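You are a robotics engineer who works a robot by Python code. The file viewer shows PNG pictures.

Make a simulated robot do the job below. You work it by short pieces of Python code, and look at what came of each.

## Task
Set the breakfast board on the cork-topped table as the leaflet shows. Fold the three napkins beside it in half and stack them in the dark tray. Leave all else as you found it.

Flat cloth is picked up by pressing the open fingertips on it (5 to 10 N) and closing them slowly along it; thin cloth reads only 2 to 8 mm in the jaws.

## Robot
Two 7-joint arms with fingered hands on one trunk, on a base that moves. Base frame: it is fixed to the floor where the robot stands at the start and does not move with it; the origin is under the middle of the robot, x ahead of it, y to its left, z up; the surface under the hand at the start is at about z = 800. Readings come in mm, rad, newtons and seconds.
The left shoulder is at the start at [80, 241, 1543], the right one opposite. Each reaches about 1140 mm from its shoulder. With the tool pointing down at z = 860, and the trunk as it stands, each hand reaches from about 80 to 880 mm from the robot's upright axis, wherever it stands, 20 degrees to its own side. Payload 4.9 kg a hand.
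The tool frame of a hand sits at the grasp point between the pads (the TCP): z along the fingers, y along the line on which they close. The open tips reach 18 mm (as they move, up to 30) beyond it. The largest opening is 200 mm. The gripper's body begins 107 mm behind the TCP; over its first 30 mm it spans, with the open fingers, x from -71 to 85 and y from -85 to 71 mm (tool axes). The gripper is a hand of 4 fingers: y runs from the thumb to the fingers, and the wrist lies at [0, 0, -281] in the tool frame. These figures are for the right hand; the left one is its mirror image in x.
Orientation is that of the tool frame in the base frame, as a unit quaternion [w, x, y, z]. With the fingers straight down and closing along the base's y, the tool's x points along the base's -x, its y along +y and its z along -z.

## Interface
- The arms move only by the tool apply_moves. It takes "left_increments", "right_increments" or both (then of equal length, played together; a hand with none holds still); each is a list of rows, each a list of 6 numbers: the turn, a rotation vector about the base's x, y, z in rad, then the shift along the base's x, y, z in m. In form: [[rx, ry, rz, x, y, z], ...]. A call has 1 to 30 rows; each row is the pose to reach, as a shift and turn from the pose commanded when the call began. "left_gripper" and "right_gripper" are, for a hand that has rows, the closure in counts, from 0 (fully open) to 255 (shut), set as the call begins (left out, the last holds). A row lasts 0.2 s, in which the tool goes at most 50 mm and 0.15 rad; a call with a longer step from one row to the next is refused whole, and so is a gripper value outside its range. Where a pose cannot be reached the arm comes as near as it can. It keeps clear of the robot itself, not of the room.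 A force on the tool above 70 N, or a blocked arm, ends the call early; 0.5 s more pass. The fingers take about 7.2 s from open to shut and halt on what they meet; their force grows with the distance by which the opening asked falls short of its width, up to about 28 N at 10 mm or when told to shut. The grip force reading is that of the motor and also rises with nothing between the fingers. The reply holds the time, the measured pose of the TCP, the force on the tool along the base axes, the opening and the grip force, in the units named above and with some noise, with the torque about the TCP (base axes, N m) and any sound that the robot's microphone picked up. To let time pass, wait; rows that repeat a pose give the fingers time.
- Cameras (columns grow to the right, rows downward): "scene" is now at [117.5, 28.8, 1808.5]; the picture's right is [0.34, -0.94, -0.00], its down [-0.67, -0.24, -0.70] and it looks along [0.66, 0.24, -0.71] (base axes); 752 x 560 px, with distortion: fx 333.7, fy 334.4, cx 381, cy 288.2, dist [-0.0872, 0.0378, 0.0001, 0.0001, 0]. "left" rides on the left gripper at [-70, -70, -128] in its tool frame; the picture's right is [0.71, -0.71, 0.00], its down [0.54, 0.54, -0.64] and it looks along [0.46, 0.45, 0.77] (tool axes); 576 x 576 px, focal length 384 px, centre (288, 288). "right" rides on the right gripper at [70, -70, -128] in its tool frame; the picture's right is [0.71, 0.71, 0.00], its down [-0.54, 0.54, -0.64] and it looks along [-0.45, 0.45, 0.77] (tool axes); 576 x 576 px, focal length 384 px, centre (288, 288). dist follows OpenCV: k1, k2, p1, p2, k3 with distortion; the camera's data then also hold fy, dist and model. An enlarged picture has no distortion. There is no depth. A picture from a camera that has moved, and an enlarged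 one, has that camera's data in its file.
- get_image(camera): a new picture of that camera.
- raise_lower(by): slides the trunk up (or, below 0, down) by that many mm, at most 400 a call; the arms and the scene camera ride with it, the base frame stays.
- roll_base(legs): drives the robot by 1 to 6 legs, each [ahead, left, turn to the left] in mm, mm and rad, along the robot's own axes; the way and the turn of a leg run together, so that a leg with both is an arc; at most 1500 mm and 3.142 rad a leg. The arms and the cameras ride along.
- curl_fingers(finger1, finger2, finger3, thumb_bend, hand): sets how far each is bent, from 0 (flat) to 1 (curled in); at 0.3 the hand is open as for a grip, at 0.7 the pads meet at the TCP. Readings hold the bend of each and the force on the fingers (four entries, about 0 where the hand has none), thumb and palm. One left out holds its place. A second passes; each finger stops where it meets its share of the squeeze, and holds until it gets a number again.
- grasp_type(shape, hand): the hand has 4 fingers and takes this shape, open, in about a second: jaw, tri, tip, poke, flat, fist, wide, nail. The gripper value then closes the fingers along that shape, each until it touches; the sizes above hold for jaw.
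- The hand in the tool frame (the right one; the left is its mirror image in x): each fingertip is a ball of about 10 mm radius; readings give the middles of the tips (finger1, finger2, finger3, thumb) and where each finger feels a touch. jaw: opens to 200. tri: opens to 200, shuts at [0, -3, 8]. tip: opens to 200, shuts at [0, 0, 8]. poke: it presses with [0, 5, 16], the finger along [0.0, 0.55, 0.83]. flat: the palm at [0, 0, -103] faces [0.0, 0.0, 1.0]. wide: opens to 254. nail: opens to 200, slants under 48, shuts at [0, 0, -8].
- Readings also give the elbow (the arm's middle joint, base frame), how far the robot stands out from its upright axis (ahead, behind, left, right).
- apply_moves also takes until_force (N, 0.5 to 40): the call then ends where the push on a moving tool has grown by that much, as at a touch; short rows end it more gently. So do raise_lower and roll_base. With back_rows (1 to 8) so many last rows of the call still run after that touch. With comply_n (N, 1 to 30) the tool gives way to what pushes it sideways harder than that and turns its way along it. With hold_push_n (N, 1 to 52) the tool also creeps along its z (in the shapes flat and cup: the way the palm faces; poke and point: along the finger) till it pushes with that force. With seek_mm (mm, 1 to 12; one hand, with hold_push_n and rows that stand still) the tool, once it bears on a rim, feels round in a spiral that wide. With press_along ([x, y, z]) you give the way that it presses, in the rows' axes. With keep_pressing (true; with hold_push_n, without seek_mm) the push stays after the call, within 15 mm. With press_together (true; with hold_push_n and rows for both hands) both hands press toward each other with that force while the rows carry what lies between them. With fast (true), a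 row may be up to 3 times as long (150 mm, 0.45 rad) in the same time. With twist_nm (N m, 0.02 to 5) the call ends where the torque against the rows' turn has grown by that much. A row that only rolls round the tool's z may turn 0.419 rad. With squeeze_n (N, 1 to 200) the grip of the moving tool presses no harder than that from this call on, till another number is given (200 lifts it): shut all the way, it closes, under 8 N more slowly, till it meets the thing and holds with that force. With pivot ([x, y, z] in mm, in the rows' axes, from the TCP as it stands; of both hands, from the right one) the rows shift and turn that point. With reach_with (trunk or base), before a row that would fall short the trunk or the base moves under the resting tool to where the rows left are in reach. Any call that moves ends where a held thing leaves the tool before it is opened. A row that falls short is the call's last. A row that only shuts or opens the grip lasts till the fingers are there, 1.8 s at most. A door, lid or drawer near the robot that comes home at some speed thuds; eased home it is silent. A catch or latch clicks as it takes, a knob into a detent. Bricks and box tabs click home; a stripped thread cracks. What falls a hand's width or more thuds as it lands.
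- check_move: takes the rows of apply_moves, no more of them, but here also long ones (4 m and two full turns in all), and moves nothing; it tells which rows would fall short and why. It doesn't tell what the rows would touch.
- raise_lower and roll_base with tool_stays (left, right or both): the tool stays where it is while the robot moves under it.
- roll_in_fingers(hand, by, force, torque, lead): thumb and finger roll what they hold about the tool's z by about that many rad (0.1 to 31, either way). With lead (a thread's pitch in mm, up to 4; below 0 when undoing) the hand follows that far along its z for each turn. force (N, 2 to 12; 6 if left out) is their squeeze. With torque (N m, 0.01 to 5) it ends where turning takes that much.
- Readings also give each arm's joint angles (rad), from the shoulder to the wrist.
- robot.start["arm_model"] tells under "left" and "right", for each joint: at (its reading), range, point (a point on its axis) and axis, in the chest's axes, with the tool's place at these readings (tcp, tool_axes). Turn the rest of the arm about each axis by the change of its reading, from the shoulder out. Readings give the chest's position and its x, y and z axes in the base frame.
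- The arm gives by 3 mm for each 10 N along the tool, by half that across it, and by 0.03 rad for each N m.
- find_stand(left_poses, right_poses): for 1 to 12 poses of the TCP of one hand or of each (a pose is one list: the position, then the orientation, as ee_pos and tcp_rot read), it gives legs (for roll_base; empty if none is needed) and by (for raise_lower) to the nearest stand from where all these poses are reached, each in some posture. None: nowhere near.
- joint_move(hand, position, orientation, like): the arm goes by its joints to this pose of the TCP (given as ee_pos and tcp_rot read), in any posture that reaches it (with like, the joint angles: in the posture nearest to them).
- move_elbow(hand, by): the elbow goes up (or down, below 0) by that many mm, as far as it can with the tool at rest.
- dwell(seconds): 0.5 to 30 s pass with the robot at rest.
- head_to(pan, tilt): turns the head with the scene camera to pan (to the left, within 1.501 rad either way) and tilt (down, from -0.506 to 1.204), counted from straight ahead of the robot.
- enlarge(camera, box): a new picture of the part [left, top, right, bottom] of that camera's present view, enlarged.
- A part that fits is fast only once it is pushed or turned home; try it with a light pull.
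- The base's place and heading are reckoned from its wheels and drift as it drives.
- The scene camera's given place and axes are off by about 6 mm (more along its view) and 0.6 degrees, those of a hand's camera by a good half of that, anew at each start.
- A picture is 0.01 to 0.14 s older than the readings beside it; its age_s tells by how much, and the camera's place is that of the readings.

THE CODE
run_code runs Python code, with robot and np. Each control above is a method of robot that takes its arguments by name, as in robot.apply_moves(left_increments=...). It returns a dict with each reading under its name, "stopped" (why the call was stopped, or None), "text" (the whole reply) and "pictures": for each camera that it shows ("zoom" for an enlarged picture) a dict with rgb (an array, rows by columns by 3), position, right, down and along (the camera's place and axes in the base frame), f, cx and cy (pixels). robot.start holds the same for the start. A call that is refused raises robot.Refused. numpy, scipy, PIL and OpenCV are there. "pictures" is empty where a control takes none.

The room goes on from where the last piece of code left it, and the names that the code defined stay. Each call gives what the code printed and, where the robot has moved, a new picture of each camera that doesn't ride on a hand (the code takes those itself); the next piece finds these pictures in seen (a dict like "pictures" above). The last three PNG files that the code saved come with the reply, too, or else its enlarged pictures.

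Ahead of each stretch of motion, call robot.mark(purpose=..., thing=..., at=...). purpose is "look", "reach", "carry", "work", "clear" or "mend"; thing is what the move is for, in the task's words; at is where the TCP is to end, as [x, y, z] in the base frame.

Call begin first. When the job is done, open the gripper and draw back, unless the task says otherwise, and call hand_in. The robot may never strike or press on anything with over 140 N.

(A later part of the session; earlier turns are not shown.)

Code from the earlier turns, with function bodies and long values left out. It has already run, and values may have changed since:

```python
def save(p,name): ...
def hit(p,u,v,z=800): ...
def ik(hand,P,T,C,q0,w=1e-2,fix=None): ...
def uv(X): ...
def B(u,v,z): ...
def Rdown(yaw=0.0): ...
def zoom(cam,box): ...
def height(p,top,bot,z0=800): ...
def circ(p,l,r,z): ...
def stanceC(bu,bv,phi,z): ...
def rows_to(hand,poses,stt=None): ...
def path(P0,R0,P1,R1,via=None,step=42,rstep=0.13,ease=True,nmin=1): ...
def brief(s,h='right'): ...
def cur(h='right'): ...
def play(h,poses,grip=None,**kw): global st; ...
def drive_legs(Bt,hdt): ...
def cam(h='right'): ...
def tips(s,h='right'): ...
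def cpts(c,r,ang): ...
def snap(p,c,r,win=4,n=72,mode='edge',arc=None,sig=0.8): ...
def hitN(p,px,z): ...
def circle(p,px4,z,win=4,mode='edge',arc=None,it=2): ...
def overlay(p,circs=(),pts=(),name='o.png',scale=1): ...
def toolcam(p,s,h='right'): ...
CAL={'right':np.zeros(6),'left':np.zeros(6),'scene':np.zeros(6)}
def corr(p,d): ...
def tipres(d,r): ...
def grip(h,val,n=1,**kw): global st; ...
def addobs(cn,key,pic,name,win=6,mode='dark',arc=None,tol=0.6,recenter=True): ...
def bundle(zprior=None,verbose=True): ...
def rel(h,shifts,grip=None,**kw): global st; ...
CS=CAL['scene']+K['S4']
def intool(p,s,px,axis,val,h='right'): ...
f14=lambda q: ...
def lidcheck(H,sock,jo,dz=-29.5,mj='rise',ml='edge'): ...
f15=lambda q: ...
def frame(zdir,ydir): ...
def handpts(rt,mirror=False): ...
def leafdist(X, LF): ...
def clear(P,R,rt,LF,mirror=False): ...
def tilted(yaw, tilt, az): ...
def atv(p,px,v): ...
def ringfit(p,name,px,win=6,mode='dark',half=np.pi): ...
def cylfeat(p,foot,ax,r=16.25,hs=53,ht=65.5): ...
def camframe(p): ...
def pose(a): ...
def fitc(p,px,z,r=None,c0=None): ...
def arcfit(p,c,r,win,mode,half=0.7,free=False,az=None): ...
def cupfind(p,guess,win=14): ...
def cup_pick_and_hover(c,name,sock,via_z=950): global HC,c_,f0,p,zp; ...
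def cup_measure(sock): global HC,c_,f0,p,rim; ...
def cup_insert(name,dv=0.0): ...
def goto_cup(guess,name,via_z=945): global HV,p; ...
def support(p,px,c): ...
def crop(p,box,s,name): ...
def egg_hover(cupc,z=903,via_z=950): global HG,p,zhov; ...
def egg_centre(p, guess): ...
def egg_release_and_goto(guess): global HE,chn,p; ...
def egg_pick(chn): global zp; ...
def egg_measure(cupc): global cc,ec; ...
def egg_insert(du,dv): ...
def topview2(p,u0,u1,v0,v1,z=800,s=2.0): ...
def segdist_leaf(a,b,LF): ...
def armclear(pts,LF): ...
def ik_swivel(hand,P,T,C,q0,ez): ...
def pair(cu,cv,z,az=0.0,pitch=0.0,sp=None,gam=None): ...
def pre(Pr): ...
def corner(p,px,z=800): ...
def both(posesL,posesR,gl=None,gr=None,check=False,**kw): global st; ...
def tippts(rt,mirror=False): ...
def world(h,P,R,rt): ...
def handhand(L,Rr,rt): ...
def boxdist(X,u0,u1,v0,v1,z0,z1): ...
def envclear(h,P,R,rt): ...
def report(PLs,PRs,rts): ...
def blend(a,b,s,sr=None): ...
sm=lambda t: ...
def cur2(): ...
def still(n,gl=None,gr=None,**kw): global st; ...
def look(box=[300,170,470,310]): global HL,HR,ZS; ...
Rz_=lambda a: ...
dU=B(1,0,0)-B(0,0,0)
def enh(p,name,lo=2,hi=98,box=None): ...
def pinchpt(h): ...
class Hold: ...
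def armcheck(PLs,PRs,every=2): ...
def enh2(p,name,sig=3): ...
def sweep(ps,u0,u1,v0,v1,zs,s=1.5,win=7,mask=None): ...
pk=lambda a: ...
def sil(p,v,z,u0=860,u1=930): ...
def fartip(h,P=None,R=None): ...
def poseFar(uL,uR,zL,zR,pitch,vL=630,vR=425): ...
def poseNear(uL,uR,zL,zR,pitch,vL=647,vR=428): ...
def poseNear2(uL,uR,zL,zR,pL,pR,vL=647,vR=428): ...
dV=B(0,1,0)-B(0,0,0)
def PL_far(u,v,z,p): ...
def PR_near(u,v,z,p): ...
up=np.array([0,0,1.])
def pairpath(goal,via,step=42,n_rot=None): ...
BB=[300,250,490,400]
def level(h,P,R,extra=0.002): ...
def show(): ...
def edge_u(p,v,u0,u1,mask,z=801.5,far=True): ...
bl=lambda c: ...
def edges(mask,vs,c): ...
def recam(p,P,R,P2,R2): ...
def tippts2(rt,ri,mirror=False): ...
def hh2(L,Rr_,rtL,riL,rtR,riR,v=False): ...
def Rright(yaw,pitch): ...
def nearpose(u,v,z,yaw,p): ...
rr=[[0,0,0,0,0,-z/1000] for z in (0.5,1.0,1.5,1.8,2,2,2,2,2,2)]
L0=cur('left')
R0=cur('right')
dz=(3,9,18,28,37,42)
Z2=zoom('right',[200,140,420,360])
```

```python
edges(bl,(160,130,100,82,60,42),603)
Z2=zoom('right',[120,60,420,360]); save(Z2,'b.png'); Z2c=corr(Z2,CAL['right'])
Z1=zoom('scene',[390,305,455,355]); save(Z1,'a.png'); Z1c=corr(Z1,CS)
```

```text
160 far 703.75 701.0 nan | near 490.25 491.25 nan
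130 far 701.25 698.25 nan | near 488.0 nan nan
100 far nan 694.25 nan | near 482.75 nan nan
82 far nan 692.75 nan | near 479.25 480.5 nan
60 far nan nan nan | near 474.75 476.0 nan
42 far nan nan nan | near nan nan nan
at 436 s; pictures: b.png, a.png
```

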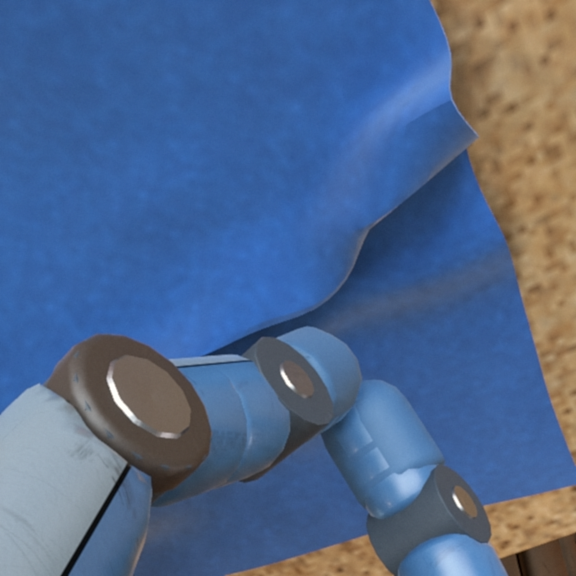

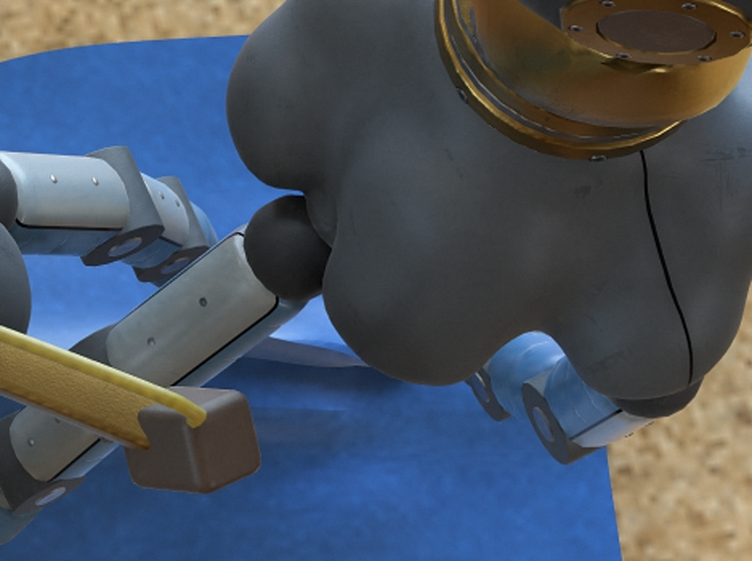

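```python
for z in (808,814,820): print(z,[uv(hit(Z2c,*px,z)).round(1)[:2].tolist() for px in ((478,135),(365,235),(320,305),(210,353),(510,255),(350,315))])
tn=np.array([0.3,40.3,8.0]); L0=cur('left')
def nearpose(u,v,z,yaw,p):
    R=Rright(yaw,p); return (B(u,v,z)-R@tn,R)
way=[(557,72,866,6,0),(559,70,858,9,-0.01),(563,68,848,12,-0.02),(567,67,837,14,-0.03),(569,66,826,14,-0.035),(570,66,817,14,-0.035),(570,66,812.5,14,-0.035),(570,66,810.3,14,-0.035),
     (574,66,810.3,15,-0.035),(580,66,810.3,16,-0.035),(586,66,810.3,17,-0.035),(590,66,810.3,18,-0.035)]
PRs=[nearpose(*w) for w in way]
for b in PRs: print(uv(b[0]).round(),hh2(L0,b,10,116,40,145,True))
print(robot.check_move(right_increments=[[float(x) for x in r] for r in rows_to('right',PRs)])['text'][:200])
```

```text
808 [[609.8, 33.3], [600.5, 70.5], [587.9, 92.3], [590.4, 130.2], [574.9, 38.2], [580.5, 86.3]]
814 [[612.0, 33.4], [603.0, 69.4], [590.8, 90.5], [593.2, 127.2], [578.3, 38.1], [583.7, 84.7]]
820 [[614.3, 33.4], [605.6, 68.3], [593.7, 88.7], [596.1, 124.3], [581.6, 38.0], [586.8, 83.1]]
[595.  84. 874.] (np.float64(12.5), array([  0., -33., -20.]), array([-145.,    0.,  -12.]))
[597.  84. 866.] (np.float64(19.7), array([  0., -33., -20.]), array([-145.,    0.,  -12.]))
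[600.  84. 857.] (np.float64(20.6), array([ -70.,  -70., -128.]), array([ -48.,    0., -150.]))
[603.  84. 846.] (np.float64(21.6), array([ -70.,  -70., -128.]), array([ -48.,    0., -150.]))
[605.  83. 835.] (np.float64(19.9), array([-96.,   0., -48.]), array([-74.,   0., -92.]))
[606.  83. 826.] (np.float64(18.5), array([-99.,   0., -42.]), array([-74.,   0., -92.]))
[606.  83. 822.] (np.float64(18.3), array([-102.,    0.,  -36.]), array([-74.,   0., -92.]))
[606.  83. 820.] (np.float64(18.3), array([-102.,    0.,  -36.]), array([-74.,   0., -92.]))
[610.  84. 820.] (np.float64(15.9), array([-102.,    0.,  -36.]), array([-74.,   0., -92.]))
[615.  85. 820.] (np.float64(11.5), array([-102.,    0.,  -36.]), array([-74.,   0., -92.]))
[621.  85. 820.] (np.float64(7.2), array([-102.,    0.,  -36.]), array([-74.,   0., -92.]))
[625.  86. 820.] (np.float64(4.9), array([-102.,    0.,  -36.]), array([-74.,   0., -92.]))
every row is in reach
right fingertips at the last pose, as now bent (base frame): [[667.0, -171.0, 825.0], [619.0, -49.0, 812.0], [589.0, 80.0, 819.0], [634.0, -44.0, 812.0]]
at 436 s; pictures: scene
```

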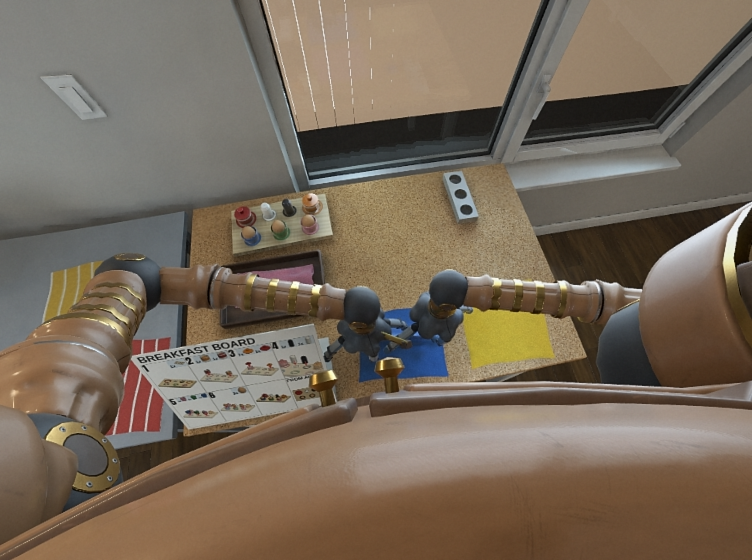

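```python
way=[(557,72,868,6,0),(558,72,864,8,-0.005),(560,72,858,10,-0.01),(563,72,849,12,-0.02),(566,72,838,14,-0.03),(567,72,826,15,-0.035),(568,72,817,15,-0.035),(568,72,812.5,15,-0.035),(568,72,810.2,15,-0.035),
     (572,72,810.2,16,-0.035),(578,72,810.2,17,-0.035),(584,72,810.2,18,-0.035),(588,72,810.2,19,-0.035)]
PRs=[nearpose(*w) for w in way]
cl=min(hh2(L0,b,10,116,40,145) for b in PRs); print(cl)
if cl>3:
    robot.mark(purpose='mend',thing='blue napkin',at=[float(x) for x in PRs[-1][0]])
    play('right',PRs,grip=177)
    show(); look(BB); edges(bl,(160,130,100,82,60,42),603)
    Z2=zoom('right',[200,140,460,400]); save(Z2,'b.png'); Z2c=corr(Z2,CAL['right'])
```

```text
5.62846913706384
t 439.0 stop None | pos [626.1 -39.3 820.6] uv [620.54  92.08 820.6 ] F [-0.6, 0.8, 4.7] w 61.4 g 0.1 | elbow [ 480.43 -272.84 1246.  ] q [1.257, 0.906, -2.478, 2.051, 0.492, -1.299, -2.377] chest z 1547.8
t 439.0 stop None | pos [638.6 132.5 875.2] uv [596.95 262.71 875.2 ] F [-0.3, -0.8, -0.2] w 13.3 g 5.5 | elbow [ 671.7   657.47 1268.  ] q [0.503, 0.951, -2.236, 2.03, 0.71, -1.37, 2.026] chest z 1547.8
    [[-114.6, -1.0, 7.2], [0.2, 9.9, 5.2], [114.7, -0.3, 5.8], [0.0, -9.3, 4.8]] [0.0, 0.0, 0.0, 0.1, 0.1, 0.0] [array([606.6, 264.8, 870. ]), array([587.8, 260.9, 870.4])]
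t 439.0 stop None | pos [626.1 -39.3 820.6] uv [620.54  92.08 820.6 ] F [-0.6, 0.8, 4.7] w 61.4 g 0.1 | elbow [ 480.43 -272.84 1246.  ] q [1.257, 0.906, -2.478, 2.051, 0.492, -1.299, -2.377] chest z 1547.8
    [[146.1, 0.4, -12.8], [-0.9, 39.9, 8.2], [-145.9, 0.2, -13.2], [0.2, -40.5, 7.7]] [0.0, 0.0, 0.0, 0.0, 0.1, 0.1] [array([585.9,  72.6, 811.4]), array([655.8, 112.4, 813.9])]
160 far 704.5 701.25 702.75 | near 501.75 504.25 nan
130 far 704.0 698.75 nan | near 501.25 503.5 nan
100 far nan 694.5 nan | near 499.0 502.5 nan
82 far nan 692.75 nan | near 496.25 500.0 nan
60 far nan 693.0 nan | near 493.5 nan nan
42 far nan 693.75 nan | near nan 459.75 nan
at 439 s; pictures: scene, a.png, c.png, b.png
```

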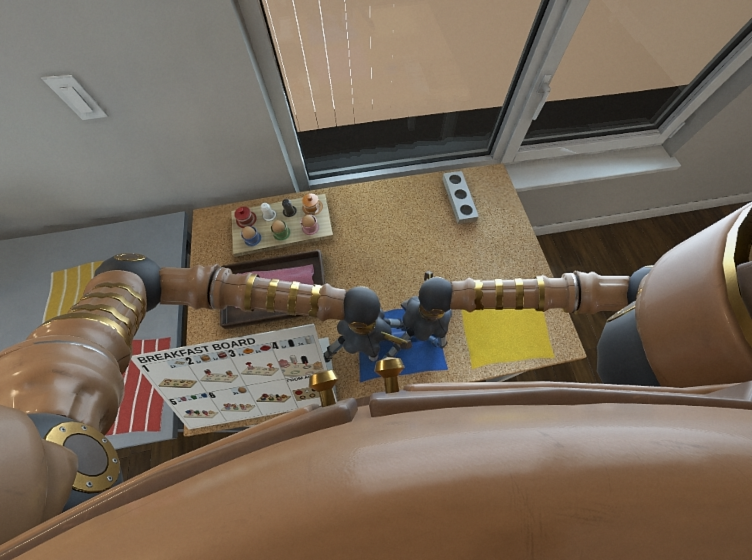

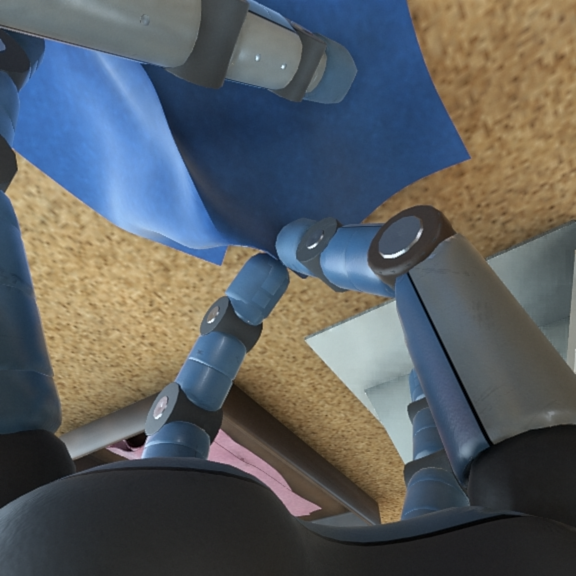

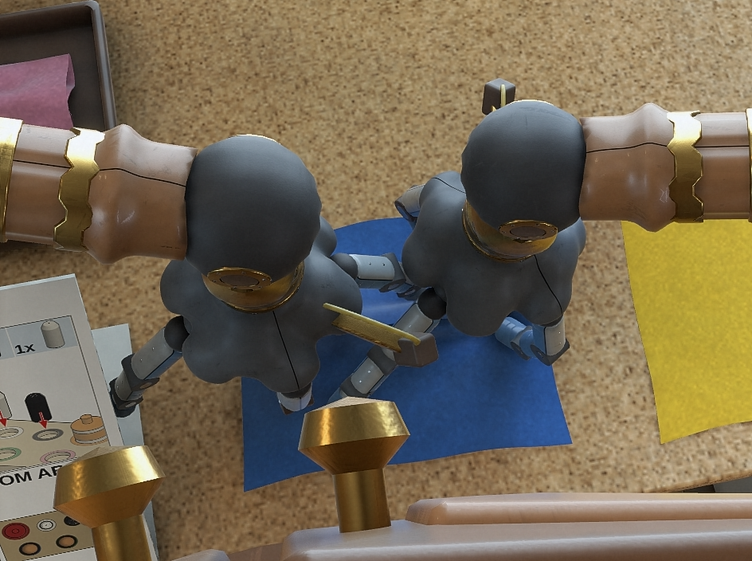

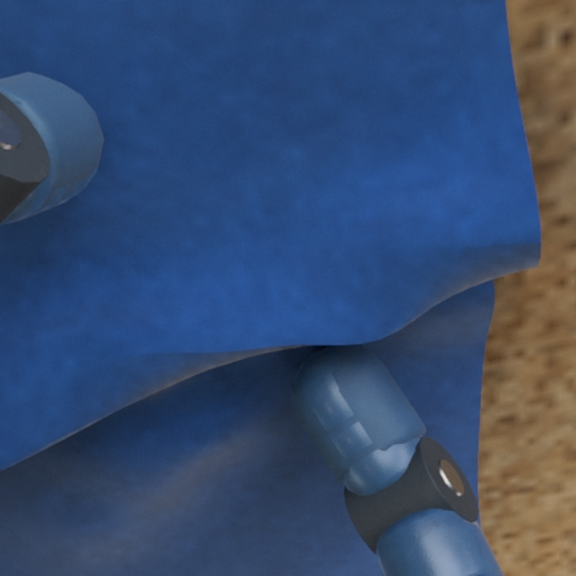

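```python
L0=cur('left')
way=[(620,92,824,19,-0.035),(615,90,828,16,-0.025),(610,86,830,12,-0.01),(606,83,830,9,0),(604,81,829,7,0),(603.5,80,826,6,0),(603.5,80,822,6,0),(603.5,80,819.5,6,0),(603.5,80,818.2,6,0),(603.5,80,818.2,6,0)]
PRs=[(B(u,v,z),Rright(y,p)) for u,v,z,y,p in way]
cl=[round(hh2(L0,b,10,116,35,145)) for b in PRs]; print(cl)
if min(cl)>2:
    play('right',PRs,grip=214,squeeze_n=12)
    show(); look(BB); edges(bl,(160,130,100,82,60,42),603)
    Z2=zoom('right',[200,140,460,400]); save(Z2,'b.png'); Z2c=corr(Z2,CAL['right'])
```

```text
[9, 10, 10, 10, 10, 9, 9, 9, 9, 9]
t 441.9 stop None | pos [608.5 -47.2 819.4] uv [604.97  80.68 819.4 ] F [0.9, 1.0, 6.6] w 33.3 g 0.1 | elbow [ 445.58 -277.21 1238.  ] q [1.361, 0.883, -2.505, 2.065, 0.487, -1.321, -2.229] chest z 1547.6
t 441.9 stop None | pos [638.5 132.5 875.1] uv [596.85 262.69 875.1 ] F [-0.3, -1.2, 0.1] w 8.9 g 10.2 | elbow [ 671.7   657.47 1267.  ] q [0.503, 0.951, -2.236, 2.03, 0.71, -1.37, 2.026] chest z 1547.6
    [[-114.7, 0.2, 6.5], [-0.1, 8.9, 5.1], [114.7, -0.3, 5.8], [0.1, -10.8, 6.1]] [0.0, 0.0, 0.0, 0.0, 0.0, 0.0] [array([605.6, 264.3, 870. ]), array([586.2, 260.7, 869. ])]
t 441.9 stop None | pos [608.5 -47.2 819.4] uv [604.97  80.68 819.4 ] F [0.9, 1.0, 6.6] w 33.3 g 0.1 | elbow [ 445.58 -277.21 1238.  ] q [1.361, 0.883, -2.505, 2.065, 0.487, -1.321, -2.229] chest z 1547.6
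    [[146.1, 0.4, -12.8], [0.3, 25.8, 7.7], [-142.7, -0.5, -10.7], [0.0, -26.6, 8.4]] [0.0, 0.0, 0.0, 0.0, 0.0, 0.0] [array([580.5,  72.7, 811.6]), array([630.4,  88.6, 811.1])]
160 far 704.5 nan 702.25 | near 504.0 506.0 nan
130 far 701.25 698.5 nan | near 504.25 505.75 nan
100 far nan 694.25 nan | near 503.0 506.0 nan
82 far nan 692.5 nan | near 501.0 nan nan
60 far nan 692.25 nan | near 498.0 501.0 nan
42 far nan nan nan | near nan nan nan
at 444 s; pictures: scene, a.png, c.png, b.png
```

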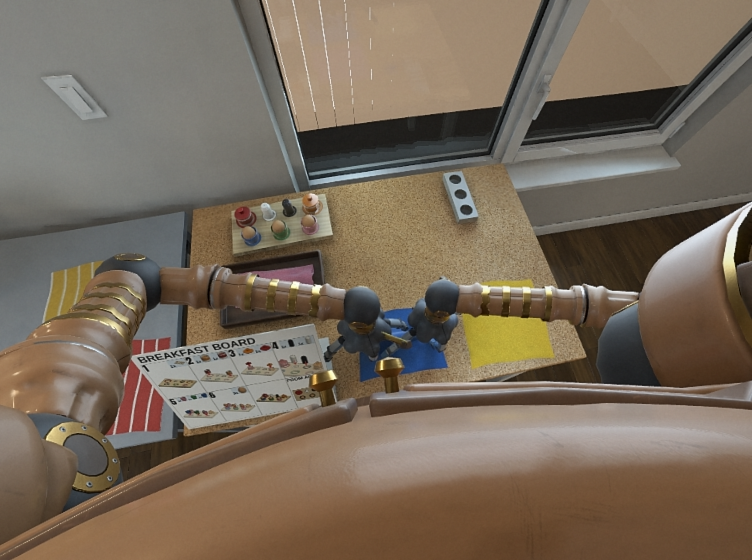

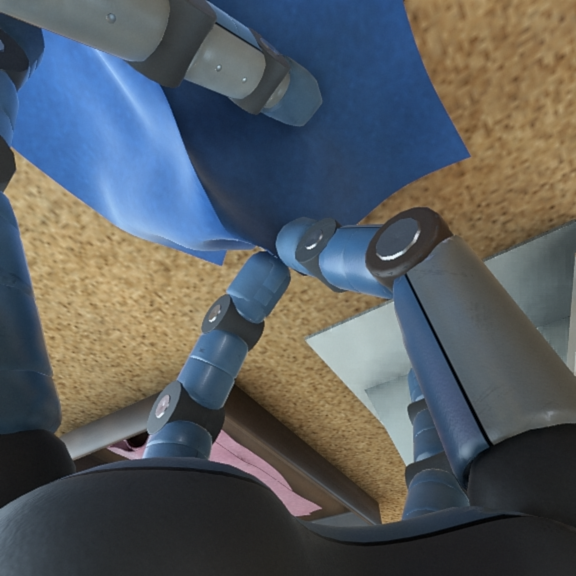

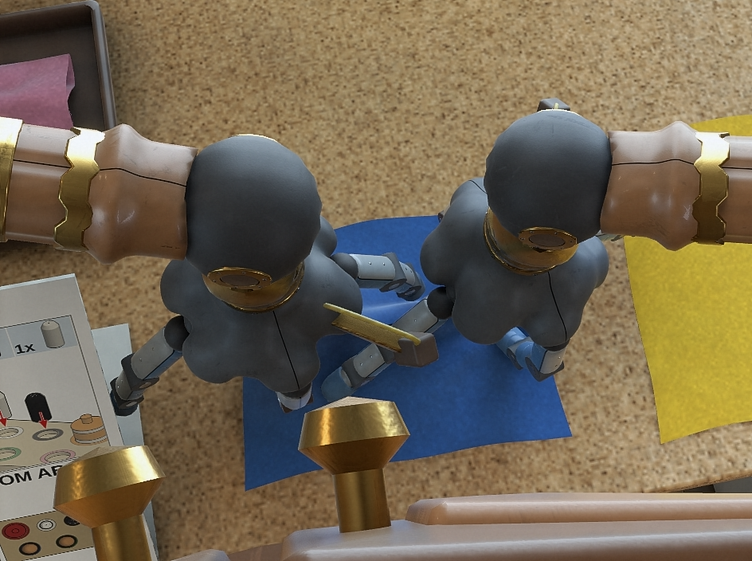

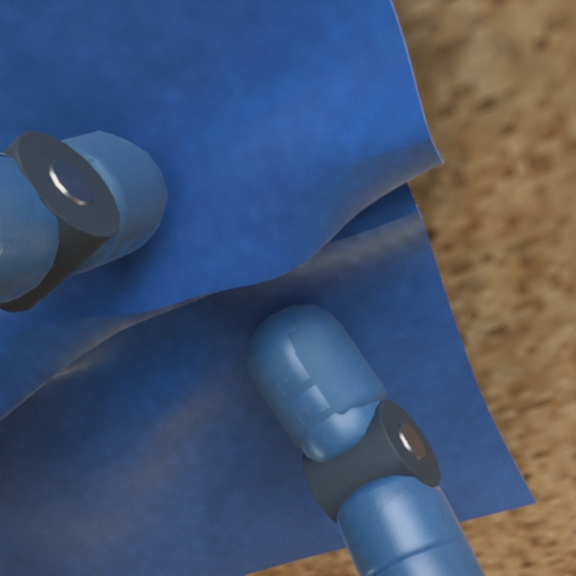

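```python
rr=[[0,0,0,*((dU*(-1.5*f)+dV*3*f)/1000)[:2],0.0004] for f in (0.1,0.2,0.3,0.4,0.5,0.6,0.7,0.8,0.9,1,1,1)]
st=robot.apply_moves(right_increments=rr,right_gripper=128)
show(); look(BB); edges(bl,(160,130,100,82,60,42),603)
Z2=zoom('right',[160,100,460,400]); save(Z2,'b.png'); Z2c=corr(Z2,CAL['right'])
```

```text
t 449.2 stop None | pos [638.5 132.5 875.1] uv [596.85 262.69 875.1 ] F [-0.2, -1.2, 0.2] w 8.1 g 12.3 | elbow [ 671.7   657.47 1267.  ] q [0.503, 0.951, -2.236, 2.032, 0.71, -1.372, 2.028] chest z 1547.6
    [[-114.7, 0.2, 6.5], [-0.1, 8.9, 5.1], [114.7, -0.3, 5.8], [-0.1, -9.9, 7.0]] [0.0, 0.1, 0.1, 0.0, 0.0, 0.0] [array([605.6, 264.3, 870. ]), array([587.1, 260.7, 868.1])]
t 449.2 stop None | pos [608.4 -44.8 819.5] uv [604.37  83.01 819.5 ] F [3.0, -0.7, 6.0] w 101.4 g 0.1 | elbow [ 447.53 -276.79 1238.  ] q [1.353, 0.881, -2.501, 2.063, 0.492, -1.326, -2.224] chest z 1547.6
    [[146.1, 0.4, -12.8], [0.0, 60.7, 7.5], [-146.0, -0.4, -13.4], [0.0, -58.8, 9.1]] [0.0, 0.0, 0.1, 0.0, 0.0, 0.0] [array([546.4,  65. , 812.1]), array([660.5, 100.4, 810.3])]
160 far 711.0 663.5 703.5 | near 491.75 494.5 nan
130 far 710.5 707.5 nan | near 485.75 489.25 nan
100 far 704.5 708.0 nan | near 476.75 480.75 nan
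82 far nan nan nan | near 470.0 nan nan
60 far nan nan nan | near 462.5 nan nan
42 far nan 661.25 nan | near nan 521.75 nan
at 449 s; pictures: scene, a.png, c.png, b.png
```

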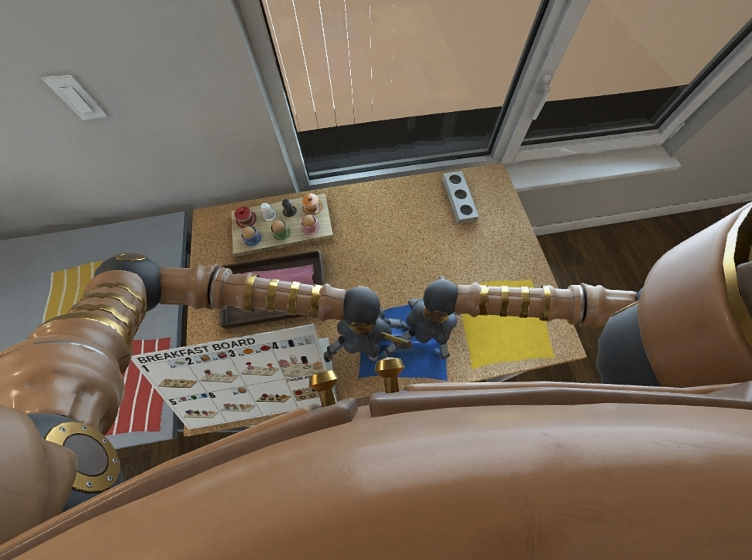

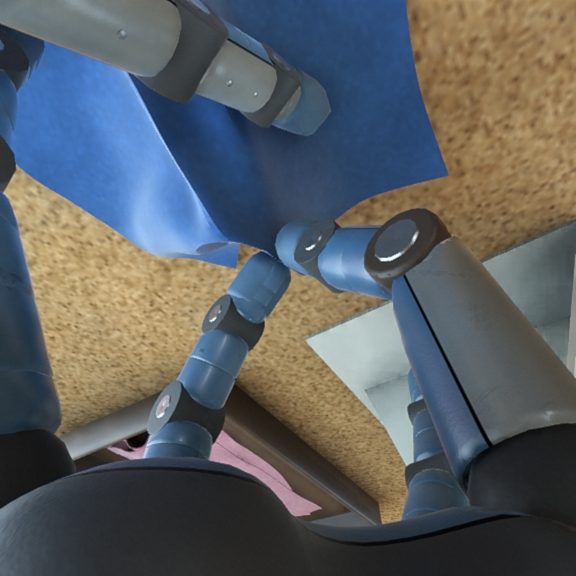

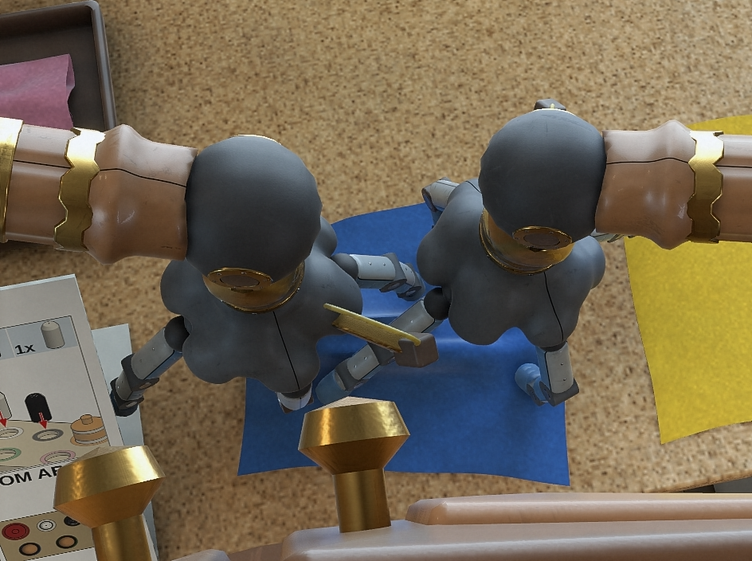

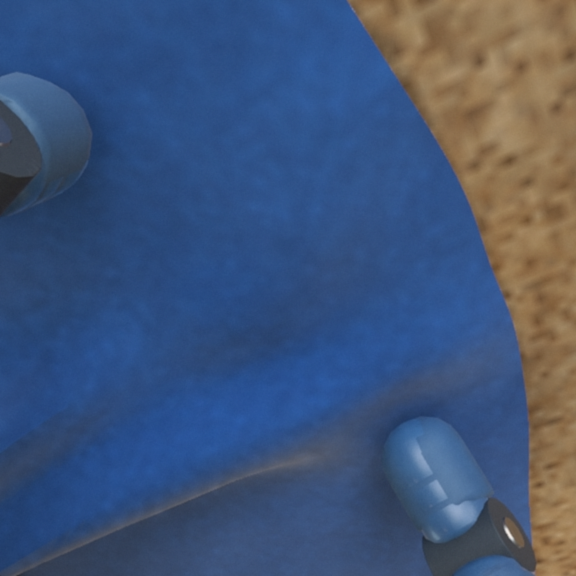

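```python
L0=cur('left')
way=[(604,83,823,6,0),(604,83,829,6,0),(603,82,833,5.5,0),(601,81,834,5,0),(599,80,834,4,0),(597,79,834,3,0),(595,78,833,2,0),(594,78,832,2,0),(594,78,831,2,0),(594,78,830,2,0),(594,78,829,2,0)]
PRs=[(B(u,v,z),Rright(y,p)) for u,v,z,y,p in way]
cl=[round(hh2(L0,b,10,116,45,145)) for b in PRs]; print(cl)
if min(cl)>2:
    robot.mark(purpose='reach',thing='blue napkin',at=[float(x) for x in B(594,78,819)])
    play('right',PRs,grip=209)
    show(); look(BB); edges(bl,(160,130,100,82,60),600)
    Z2=zoom('right',[160,100,460,400]); save(Z2,'b.png'); Z2c=corr(Z2,CAL['right'])
```

```text
[7, 8, 8, 10, 10, 11, 12, 13, 13, 13, 13]
t 451.8 stop None | pos [596.2 -47.1 827.2] uv [592.92  78.22 827.2 ] F [-0.7, 1.4, 2.2] w 35.9 g 0.0 | elbow [ 431.53 -283.27 1240.  ] q [1.403, 0.89, -2.532, 2.103, 0.464, -1.332, -2.159] chest z 1547.7
t 451.8 stop None | pos [638.5 132.3 875.2] uv [596.89 262.5  875.2 ] F [-0.1, -1.3, 0.2] w 8.1 g 11.9 | elbow [ 671.7   657.47 1268.  ] q [0.503, 0.951, -2.236, 2.03, 0.71, -1.372, 2.026] chest z 1547.7
    [[-114.7, 0.2, 6.5], [-0.1, 8.9, 5.1], [114.7, -0.3, 5.8], [-0.1, -9.9, 7.0]] [0.0, 0.0, 0.1, 0.1, 0.0, 0.1] [array([605.6, 264.1, 870.1]), array([587.2, 260.5, 868.2])]
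t 451.8 stop None | pos [596.2 -47.1 827.2] uv [592.92  78.22 827.2 ] F [-0.7, 1.4, 2.2] w 35.9 g 0.0 | elbow [ 431.53 -283.27 1240.  ] q [1.403, 0.89, -2.532, 2.103, 0.464, -1.332, -2.159] chest z 1547.7
    [[143.9, 0.4, -11.7], [0.4, 27.9, 7.8], [-146.0, -0.4, -13.4], [-0.2, -28.1, 8.1]] [0.0, 0.0, 0.1, 0.0, 0.0, 0.1] [array([565.9,  71.5, 819.2]), array([620.3,  84.9, 819.3])]
160 far 711.0 nan 703.75 | near 490.25 493.25 nan
130 far 710.5 nan 657.0 | near 484.25 486.75 nan
100 far 711.25 707.75 nan | near 475.75 nan nan
82 far 713.0 nan nan | near 470.0 nan nan
60 far 717.0 nan nan | near 462.5 466.0 nan
at 452 s; pictures: scene, a.png, c.png, b.png
```

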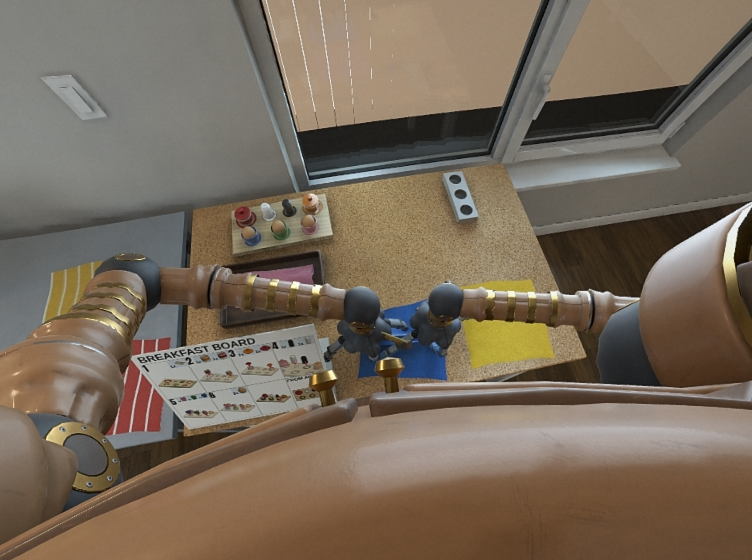

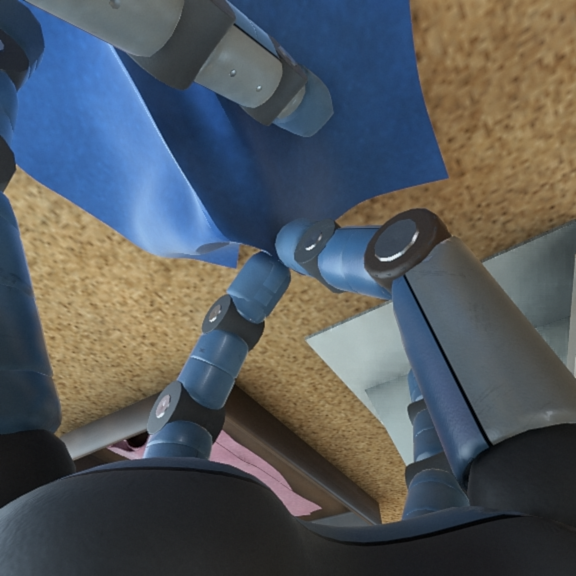

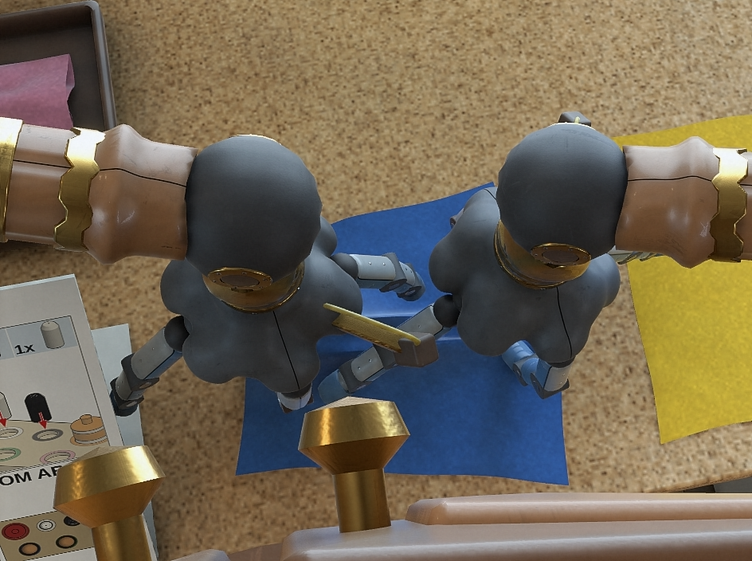

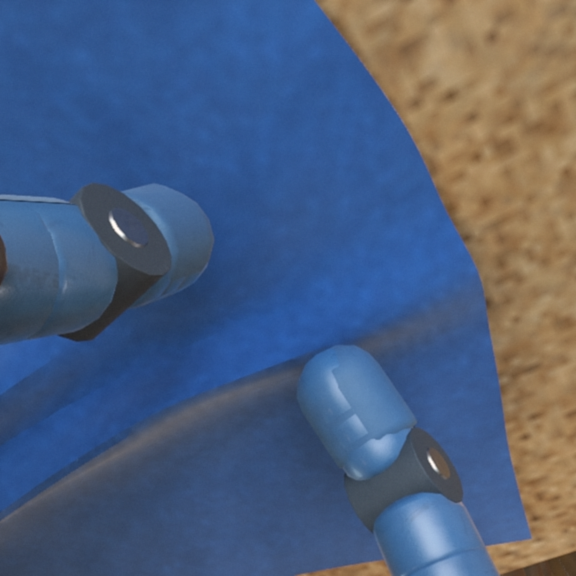

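```python
PRs=[(B(593,78,z),Rright(2,0)) for z in (823,820,818.4,818.0,818.0)]
play('right',PRs)
show(); look(BB); edges(bl,(130,100,82,60),600)
Z2=zoom('right',[160,100,460,400]); save(Z2,'b.png'); Z2c=corr(Z2,CAL['right'])
```

```text
t 452.9 stop None | pos [595.9 -47.4 819.4] uv [592.69  77.86 819.4 ] F [-2.2, -0.2, 7.5] w 36.3 g 0.1 | elbow [ 433.84 -279.71 1237.  ] q [1.393, 0.881, -2.534, 2.08, 0.463, -1.328, -2.157] chest z 1547.7
t 452.9 stop None | pos [638.4 132.4 875.1] uv [596.77 262.57 875.1 ] F [-0.1, -1.3, 0.2] w 8.1 g 12.7 | elbow [ 671.7   657.47 1268.  ] q [0.503, 0.951, -2.236, 2.03, 0.71, -1.37, 2.026] chest z 1547.7
    [[-114.7, 0.2, 6.5], [-0.1, 8.9, 5.1], [114.7, -0.3, 5.8], [-0.1, -9.9, 7.0]] [0.0, 0.0, 0.0, 0.1, 0.0, 0.0] [array([605.5, 264.2, 870. ]), array([587.1, 260.6, 868.1])]
t 452.9 stop None | pos [595.9 -47.4 819.4] uv [592.69  77.86 819.4 ] F [-2.2, -0.2, 7.5] w 36.3 g 0.1 | elbow [ 433.84 -279.71 1237.  ] q [1.393, 0.881, -2.534, 2.08, 0.463, -1.328, -2.157] chest z 1547.7
    [[143.9, 0.4, -11.7], [0.4, 27.9, 7.8], [-146.0, -0.4, -13.4], [-0.2, -28.1, 8.1]] [0.0, 3.4, 0.0, 0.0, 0.6, 0.0] [array([565.6,  71.1, 811.5]), array([620. ,  84.4, 811.4])]
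130 far 710.25 nan 657.25 | near 484.75 487.75 nan
100 far 711.75 707.75 nan | near 476.5 nan nan
82 far 713.75 nan nan | near 469.75 473.75 nan
60 far 716.75 nan nan | near 463.0 466.0 nan
at 453 s; pictures: scene, a.png, c.png, b.png
```

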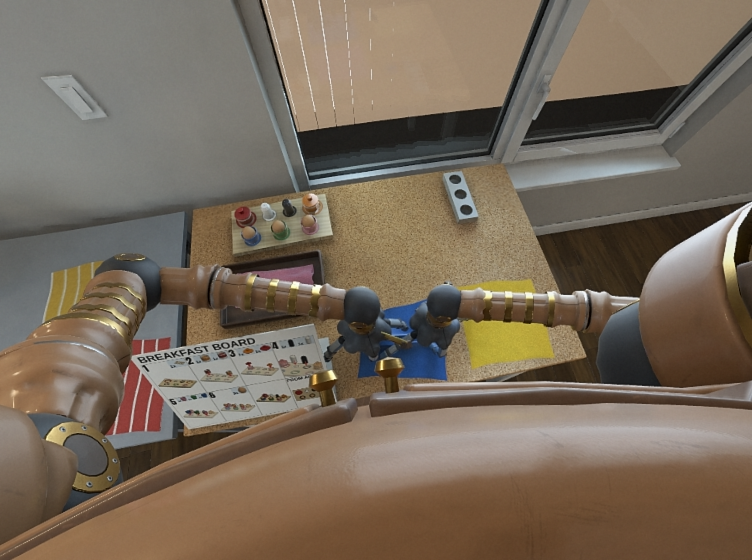

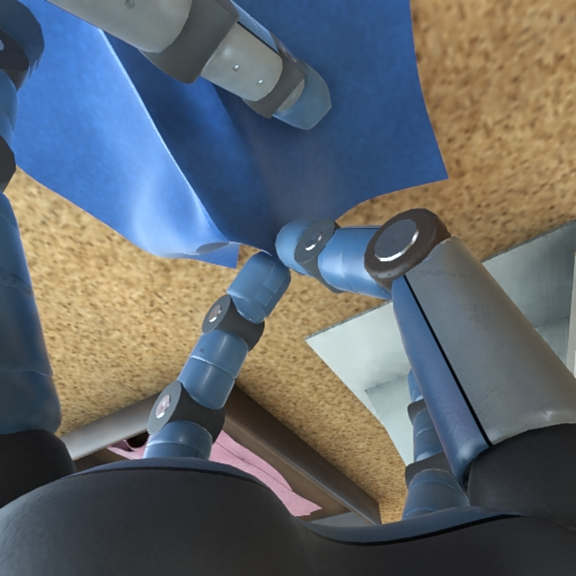

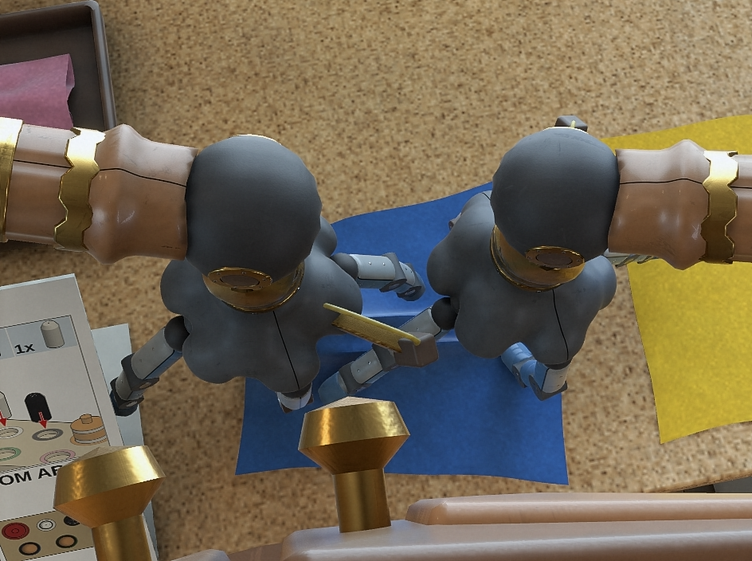

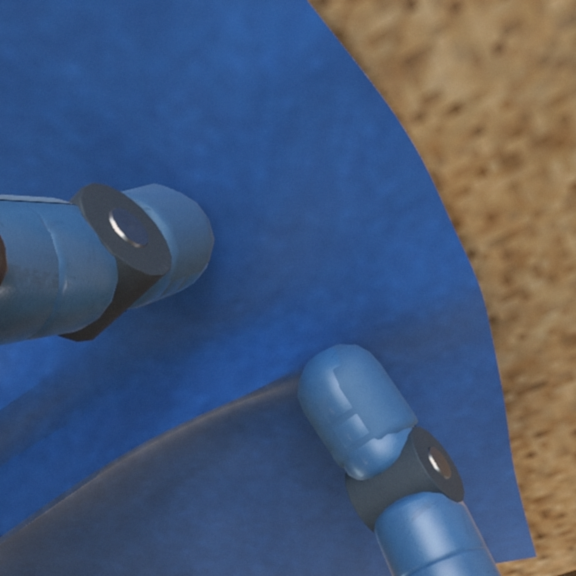

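```python
robot.mark(purpose='work',thing='blue napkin',at=[float(x) for x in B(593,78,818)])
rr=[[0,0,0,0,0,-z/1000] for z in (0.2,0.4,0.6,0.8,0.8,0.8,0.8,0.8)]
st=robot.apply_moves(right_increments=rr,right_gripper=236,squeeze_n=8)
show(); look(BB); edges(bl,(130,100,82,60),600)
Z2=zoom('right',[200,140,420,360]); save(Z2,'b.png'); Z2c=corr(Z2,CAL['right'])
```

```text
t 455.1 stop None | pos [638.5 132.3 875.2] uv [596.89 262.5  875.2 ] F [-0.4, -1.1, 0.1] w 8.1 g 11.7 | elbow [ 671.7   657.47 1268.  ] q [0.503, 0.951, -2.236, 2.03, 0.71, -1.372, 2.026] chest z 1547.7
    [[-114.7, 0.2, 6.5], [-0.1, 8.9, 5.1], [114.7, -0.3, 5.8], [-0.1, -9.9, 7.0]] [0.0, 0.0, 0.1, 0.1, 0.1, 0.0] [array([605.6, 264.1, 870.1]), array([587.2, 260.5, 868.2])]
t 455.1 stop None | pos [596.1 -47.1 817.4] uv [592.82  78.2  817.4 ] F [1.0, 2.7, 0.0] w 21.5 g 7.9 | elbow [ 434.82 -279.5  1237.  ] q [1.391, 0.88, -2.532, 2.075, 0.468, -1.325, -2.159] chest z 1547.7
    [[129.9, 0.2, 0.2], [0.2, 8.7, 1.6], [-120.2, 0.0, 5.5], [0.4, -13.1, 4.3]] [0.1, 0.1, 0.0, 0.1, 0.0, 0.0] [array([584.4,  76. , 815.8]), array([605.7,  80.8, 813.1])]
130 far 703.25 nan 657.0 | near 492.75 495.25 nan
100 far 701.75 698.5 nan | near 487.5 nan nan
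82 far 702.5 698.5 nan | near 483.75 458.75 nan
60 far 706.5 nan nan | near 479.5 482.75 nan
at 455 s; pictures: scene, a.png, c.png, b.png
```

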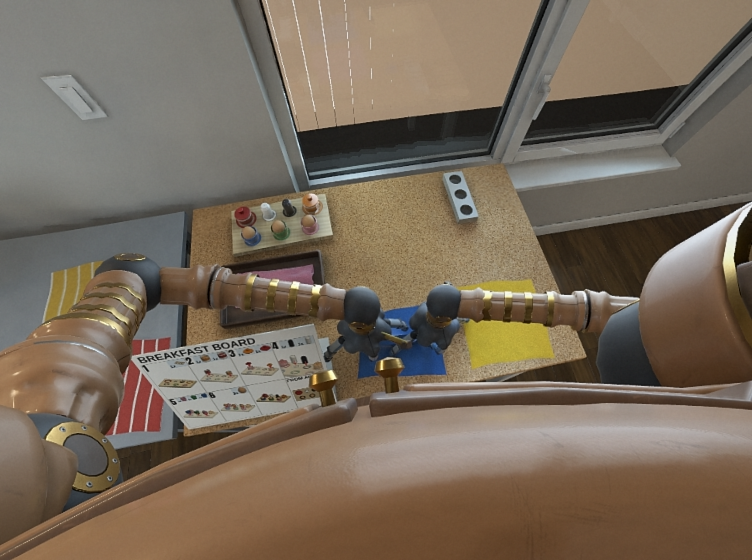

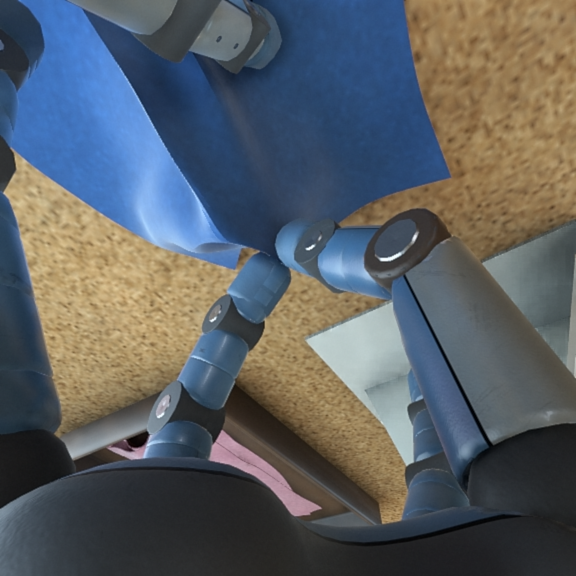

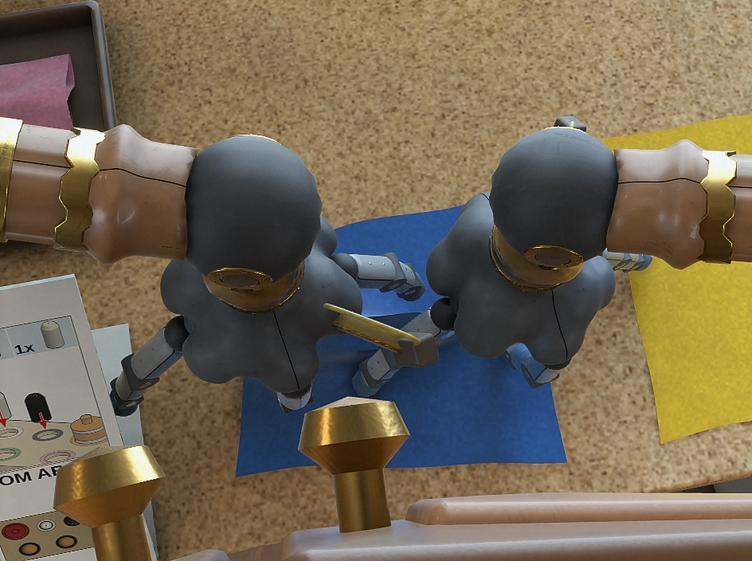

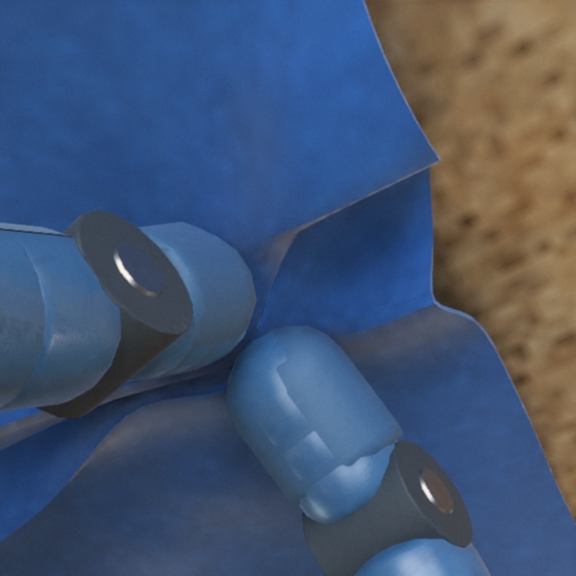

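```python
robot.mark(purpose='mend',thing='blue napkin',at=[float(x) for x in B(596,78,818.5)])
rr=[[0,0,0,*((dU*(4*f)+dV*1*f)/1000)[:2],z/1000] for f,z in ((0,0),(0.1,0.3),(0.2,0.6),(0.3,0.9),(0.4,1.1),(0.5,1.1),(0.6,1.1),(0.7,1.1),(0.8,1.1),(0.9,1.1),(1,1.1),(1,1.1))]
st=robot.apply_moves(right_increments=rr,right_gripper=177,squeeze_n=12)
show(); look(BB); edges(bl,(130,100,82,60),600)
Z2=zoom('right',[160,100,460,400]); save(Z2,'b.png'); Z2c=corr(Z2,CAL['right'])
```

```text
t 458.8 stop None | pos [638.4 132.4 875.1] uv [596.77 262.57 875.1 ] F [-0.3, -1.1, 0.1] w 8.1 g 11.7 | elbow [ 671.7   657.47 1268.  ] q [0.503, 0.951, -2.236, 2.03, 0.71, -1.37, 2.026] chest z 1547.8
    [[-114.7, 0.2, 6.5], [-0.1, 8.9, 5.1], [114.7, -0.3, 5.8], [-0.1, -9.9, 7.0]] [0.0, 0.0, 0.0, 0.1, 0.0, 0.1] [array([605.5, 264.2, 870. ]), array([587.1, 260.6, 868.1])]
t 458.8 stop None | pos [600.3 -46.5 820. ] uv [596.81  79.66 820.  ] F [-1.9, 1.3, 5.7] w 59.2 g 0.1 | elbow [ 434.4  -277.54 1235.  ] q [1.393, 0.874, -2.52, 2.075, 0.473, -1.335, -2.171] chest z 1547.8
    [[146.7, 0.2, -12.6], [-0.1, 39.3, 7.7], [-146.5, 0.0, -13.0], [-0.1, -40.0, 9.0]] [0.0, 0.0, 0.0, 0.0, 0.1, 0.0] [array([558.5,  70.8, 812.4]), array([635.7,  88.8, 810.9])]
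130 far 711.25 nan 657.0 | near 483.25 485.75 nan
100 far 711.75 708.25 nan | near 473.25 477.25 nan
82 far 713.75 nan nan | near 466.5 nan nan
60 far 711.25 nan nan | near 473.75 470.5 nan
at 459 s; pictures: scene, a.png, c.png, b.png
```

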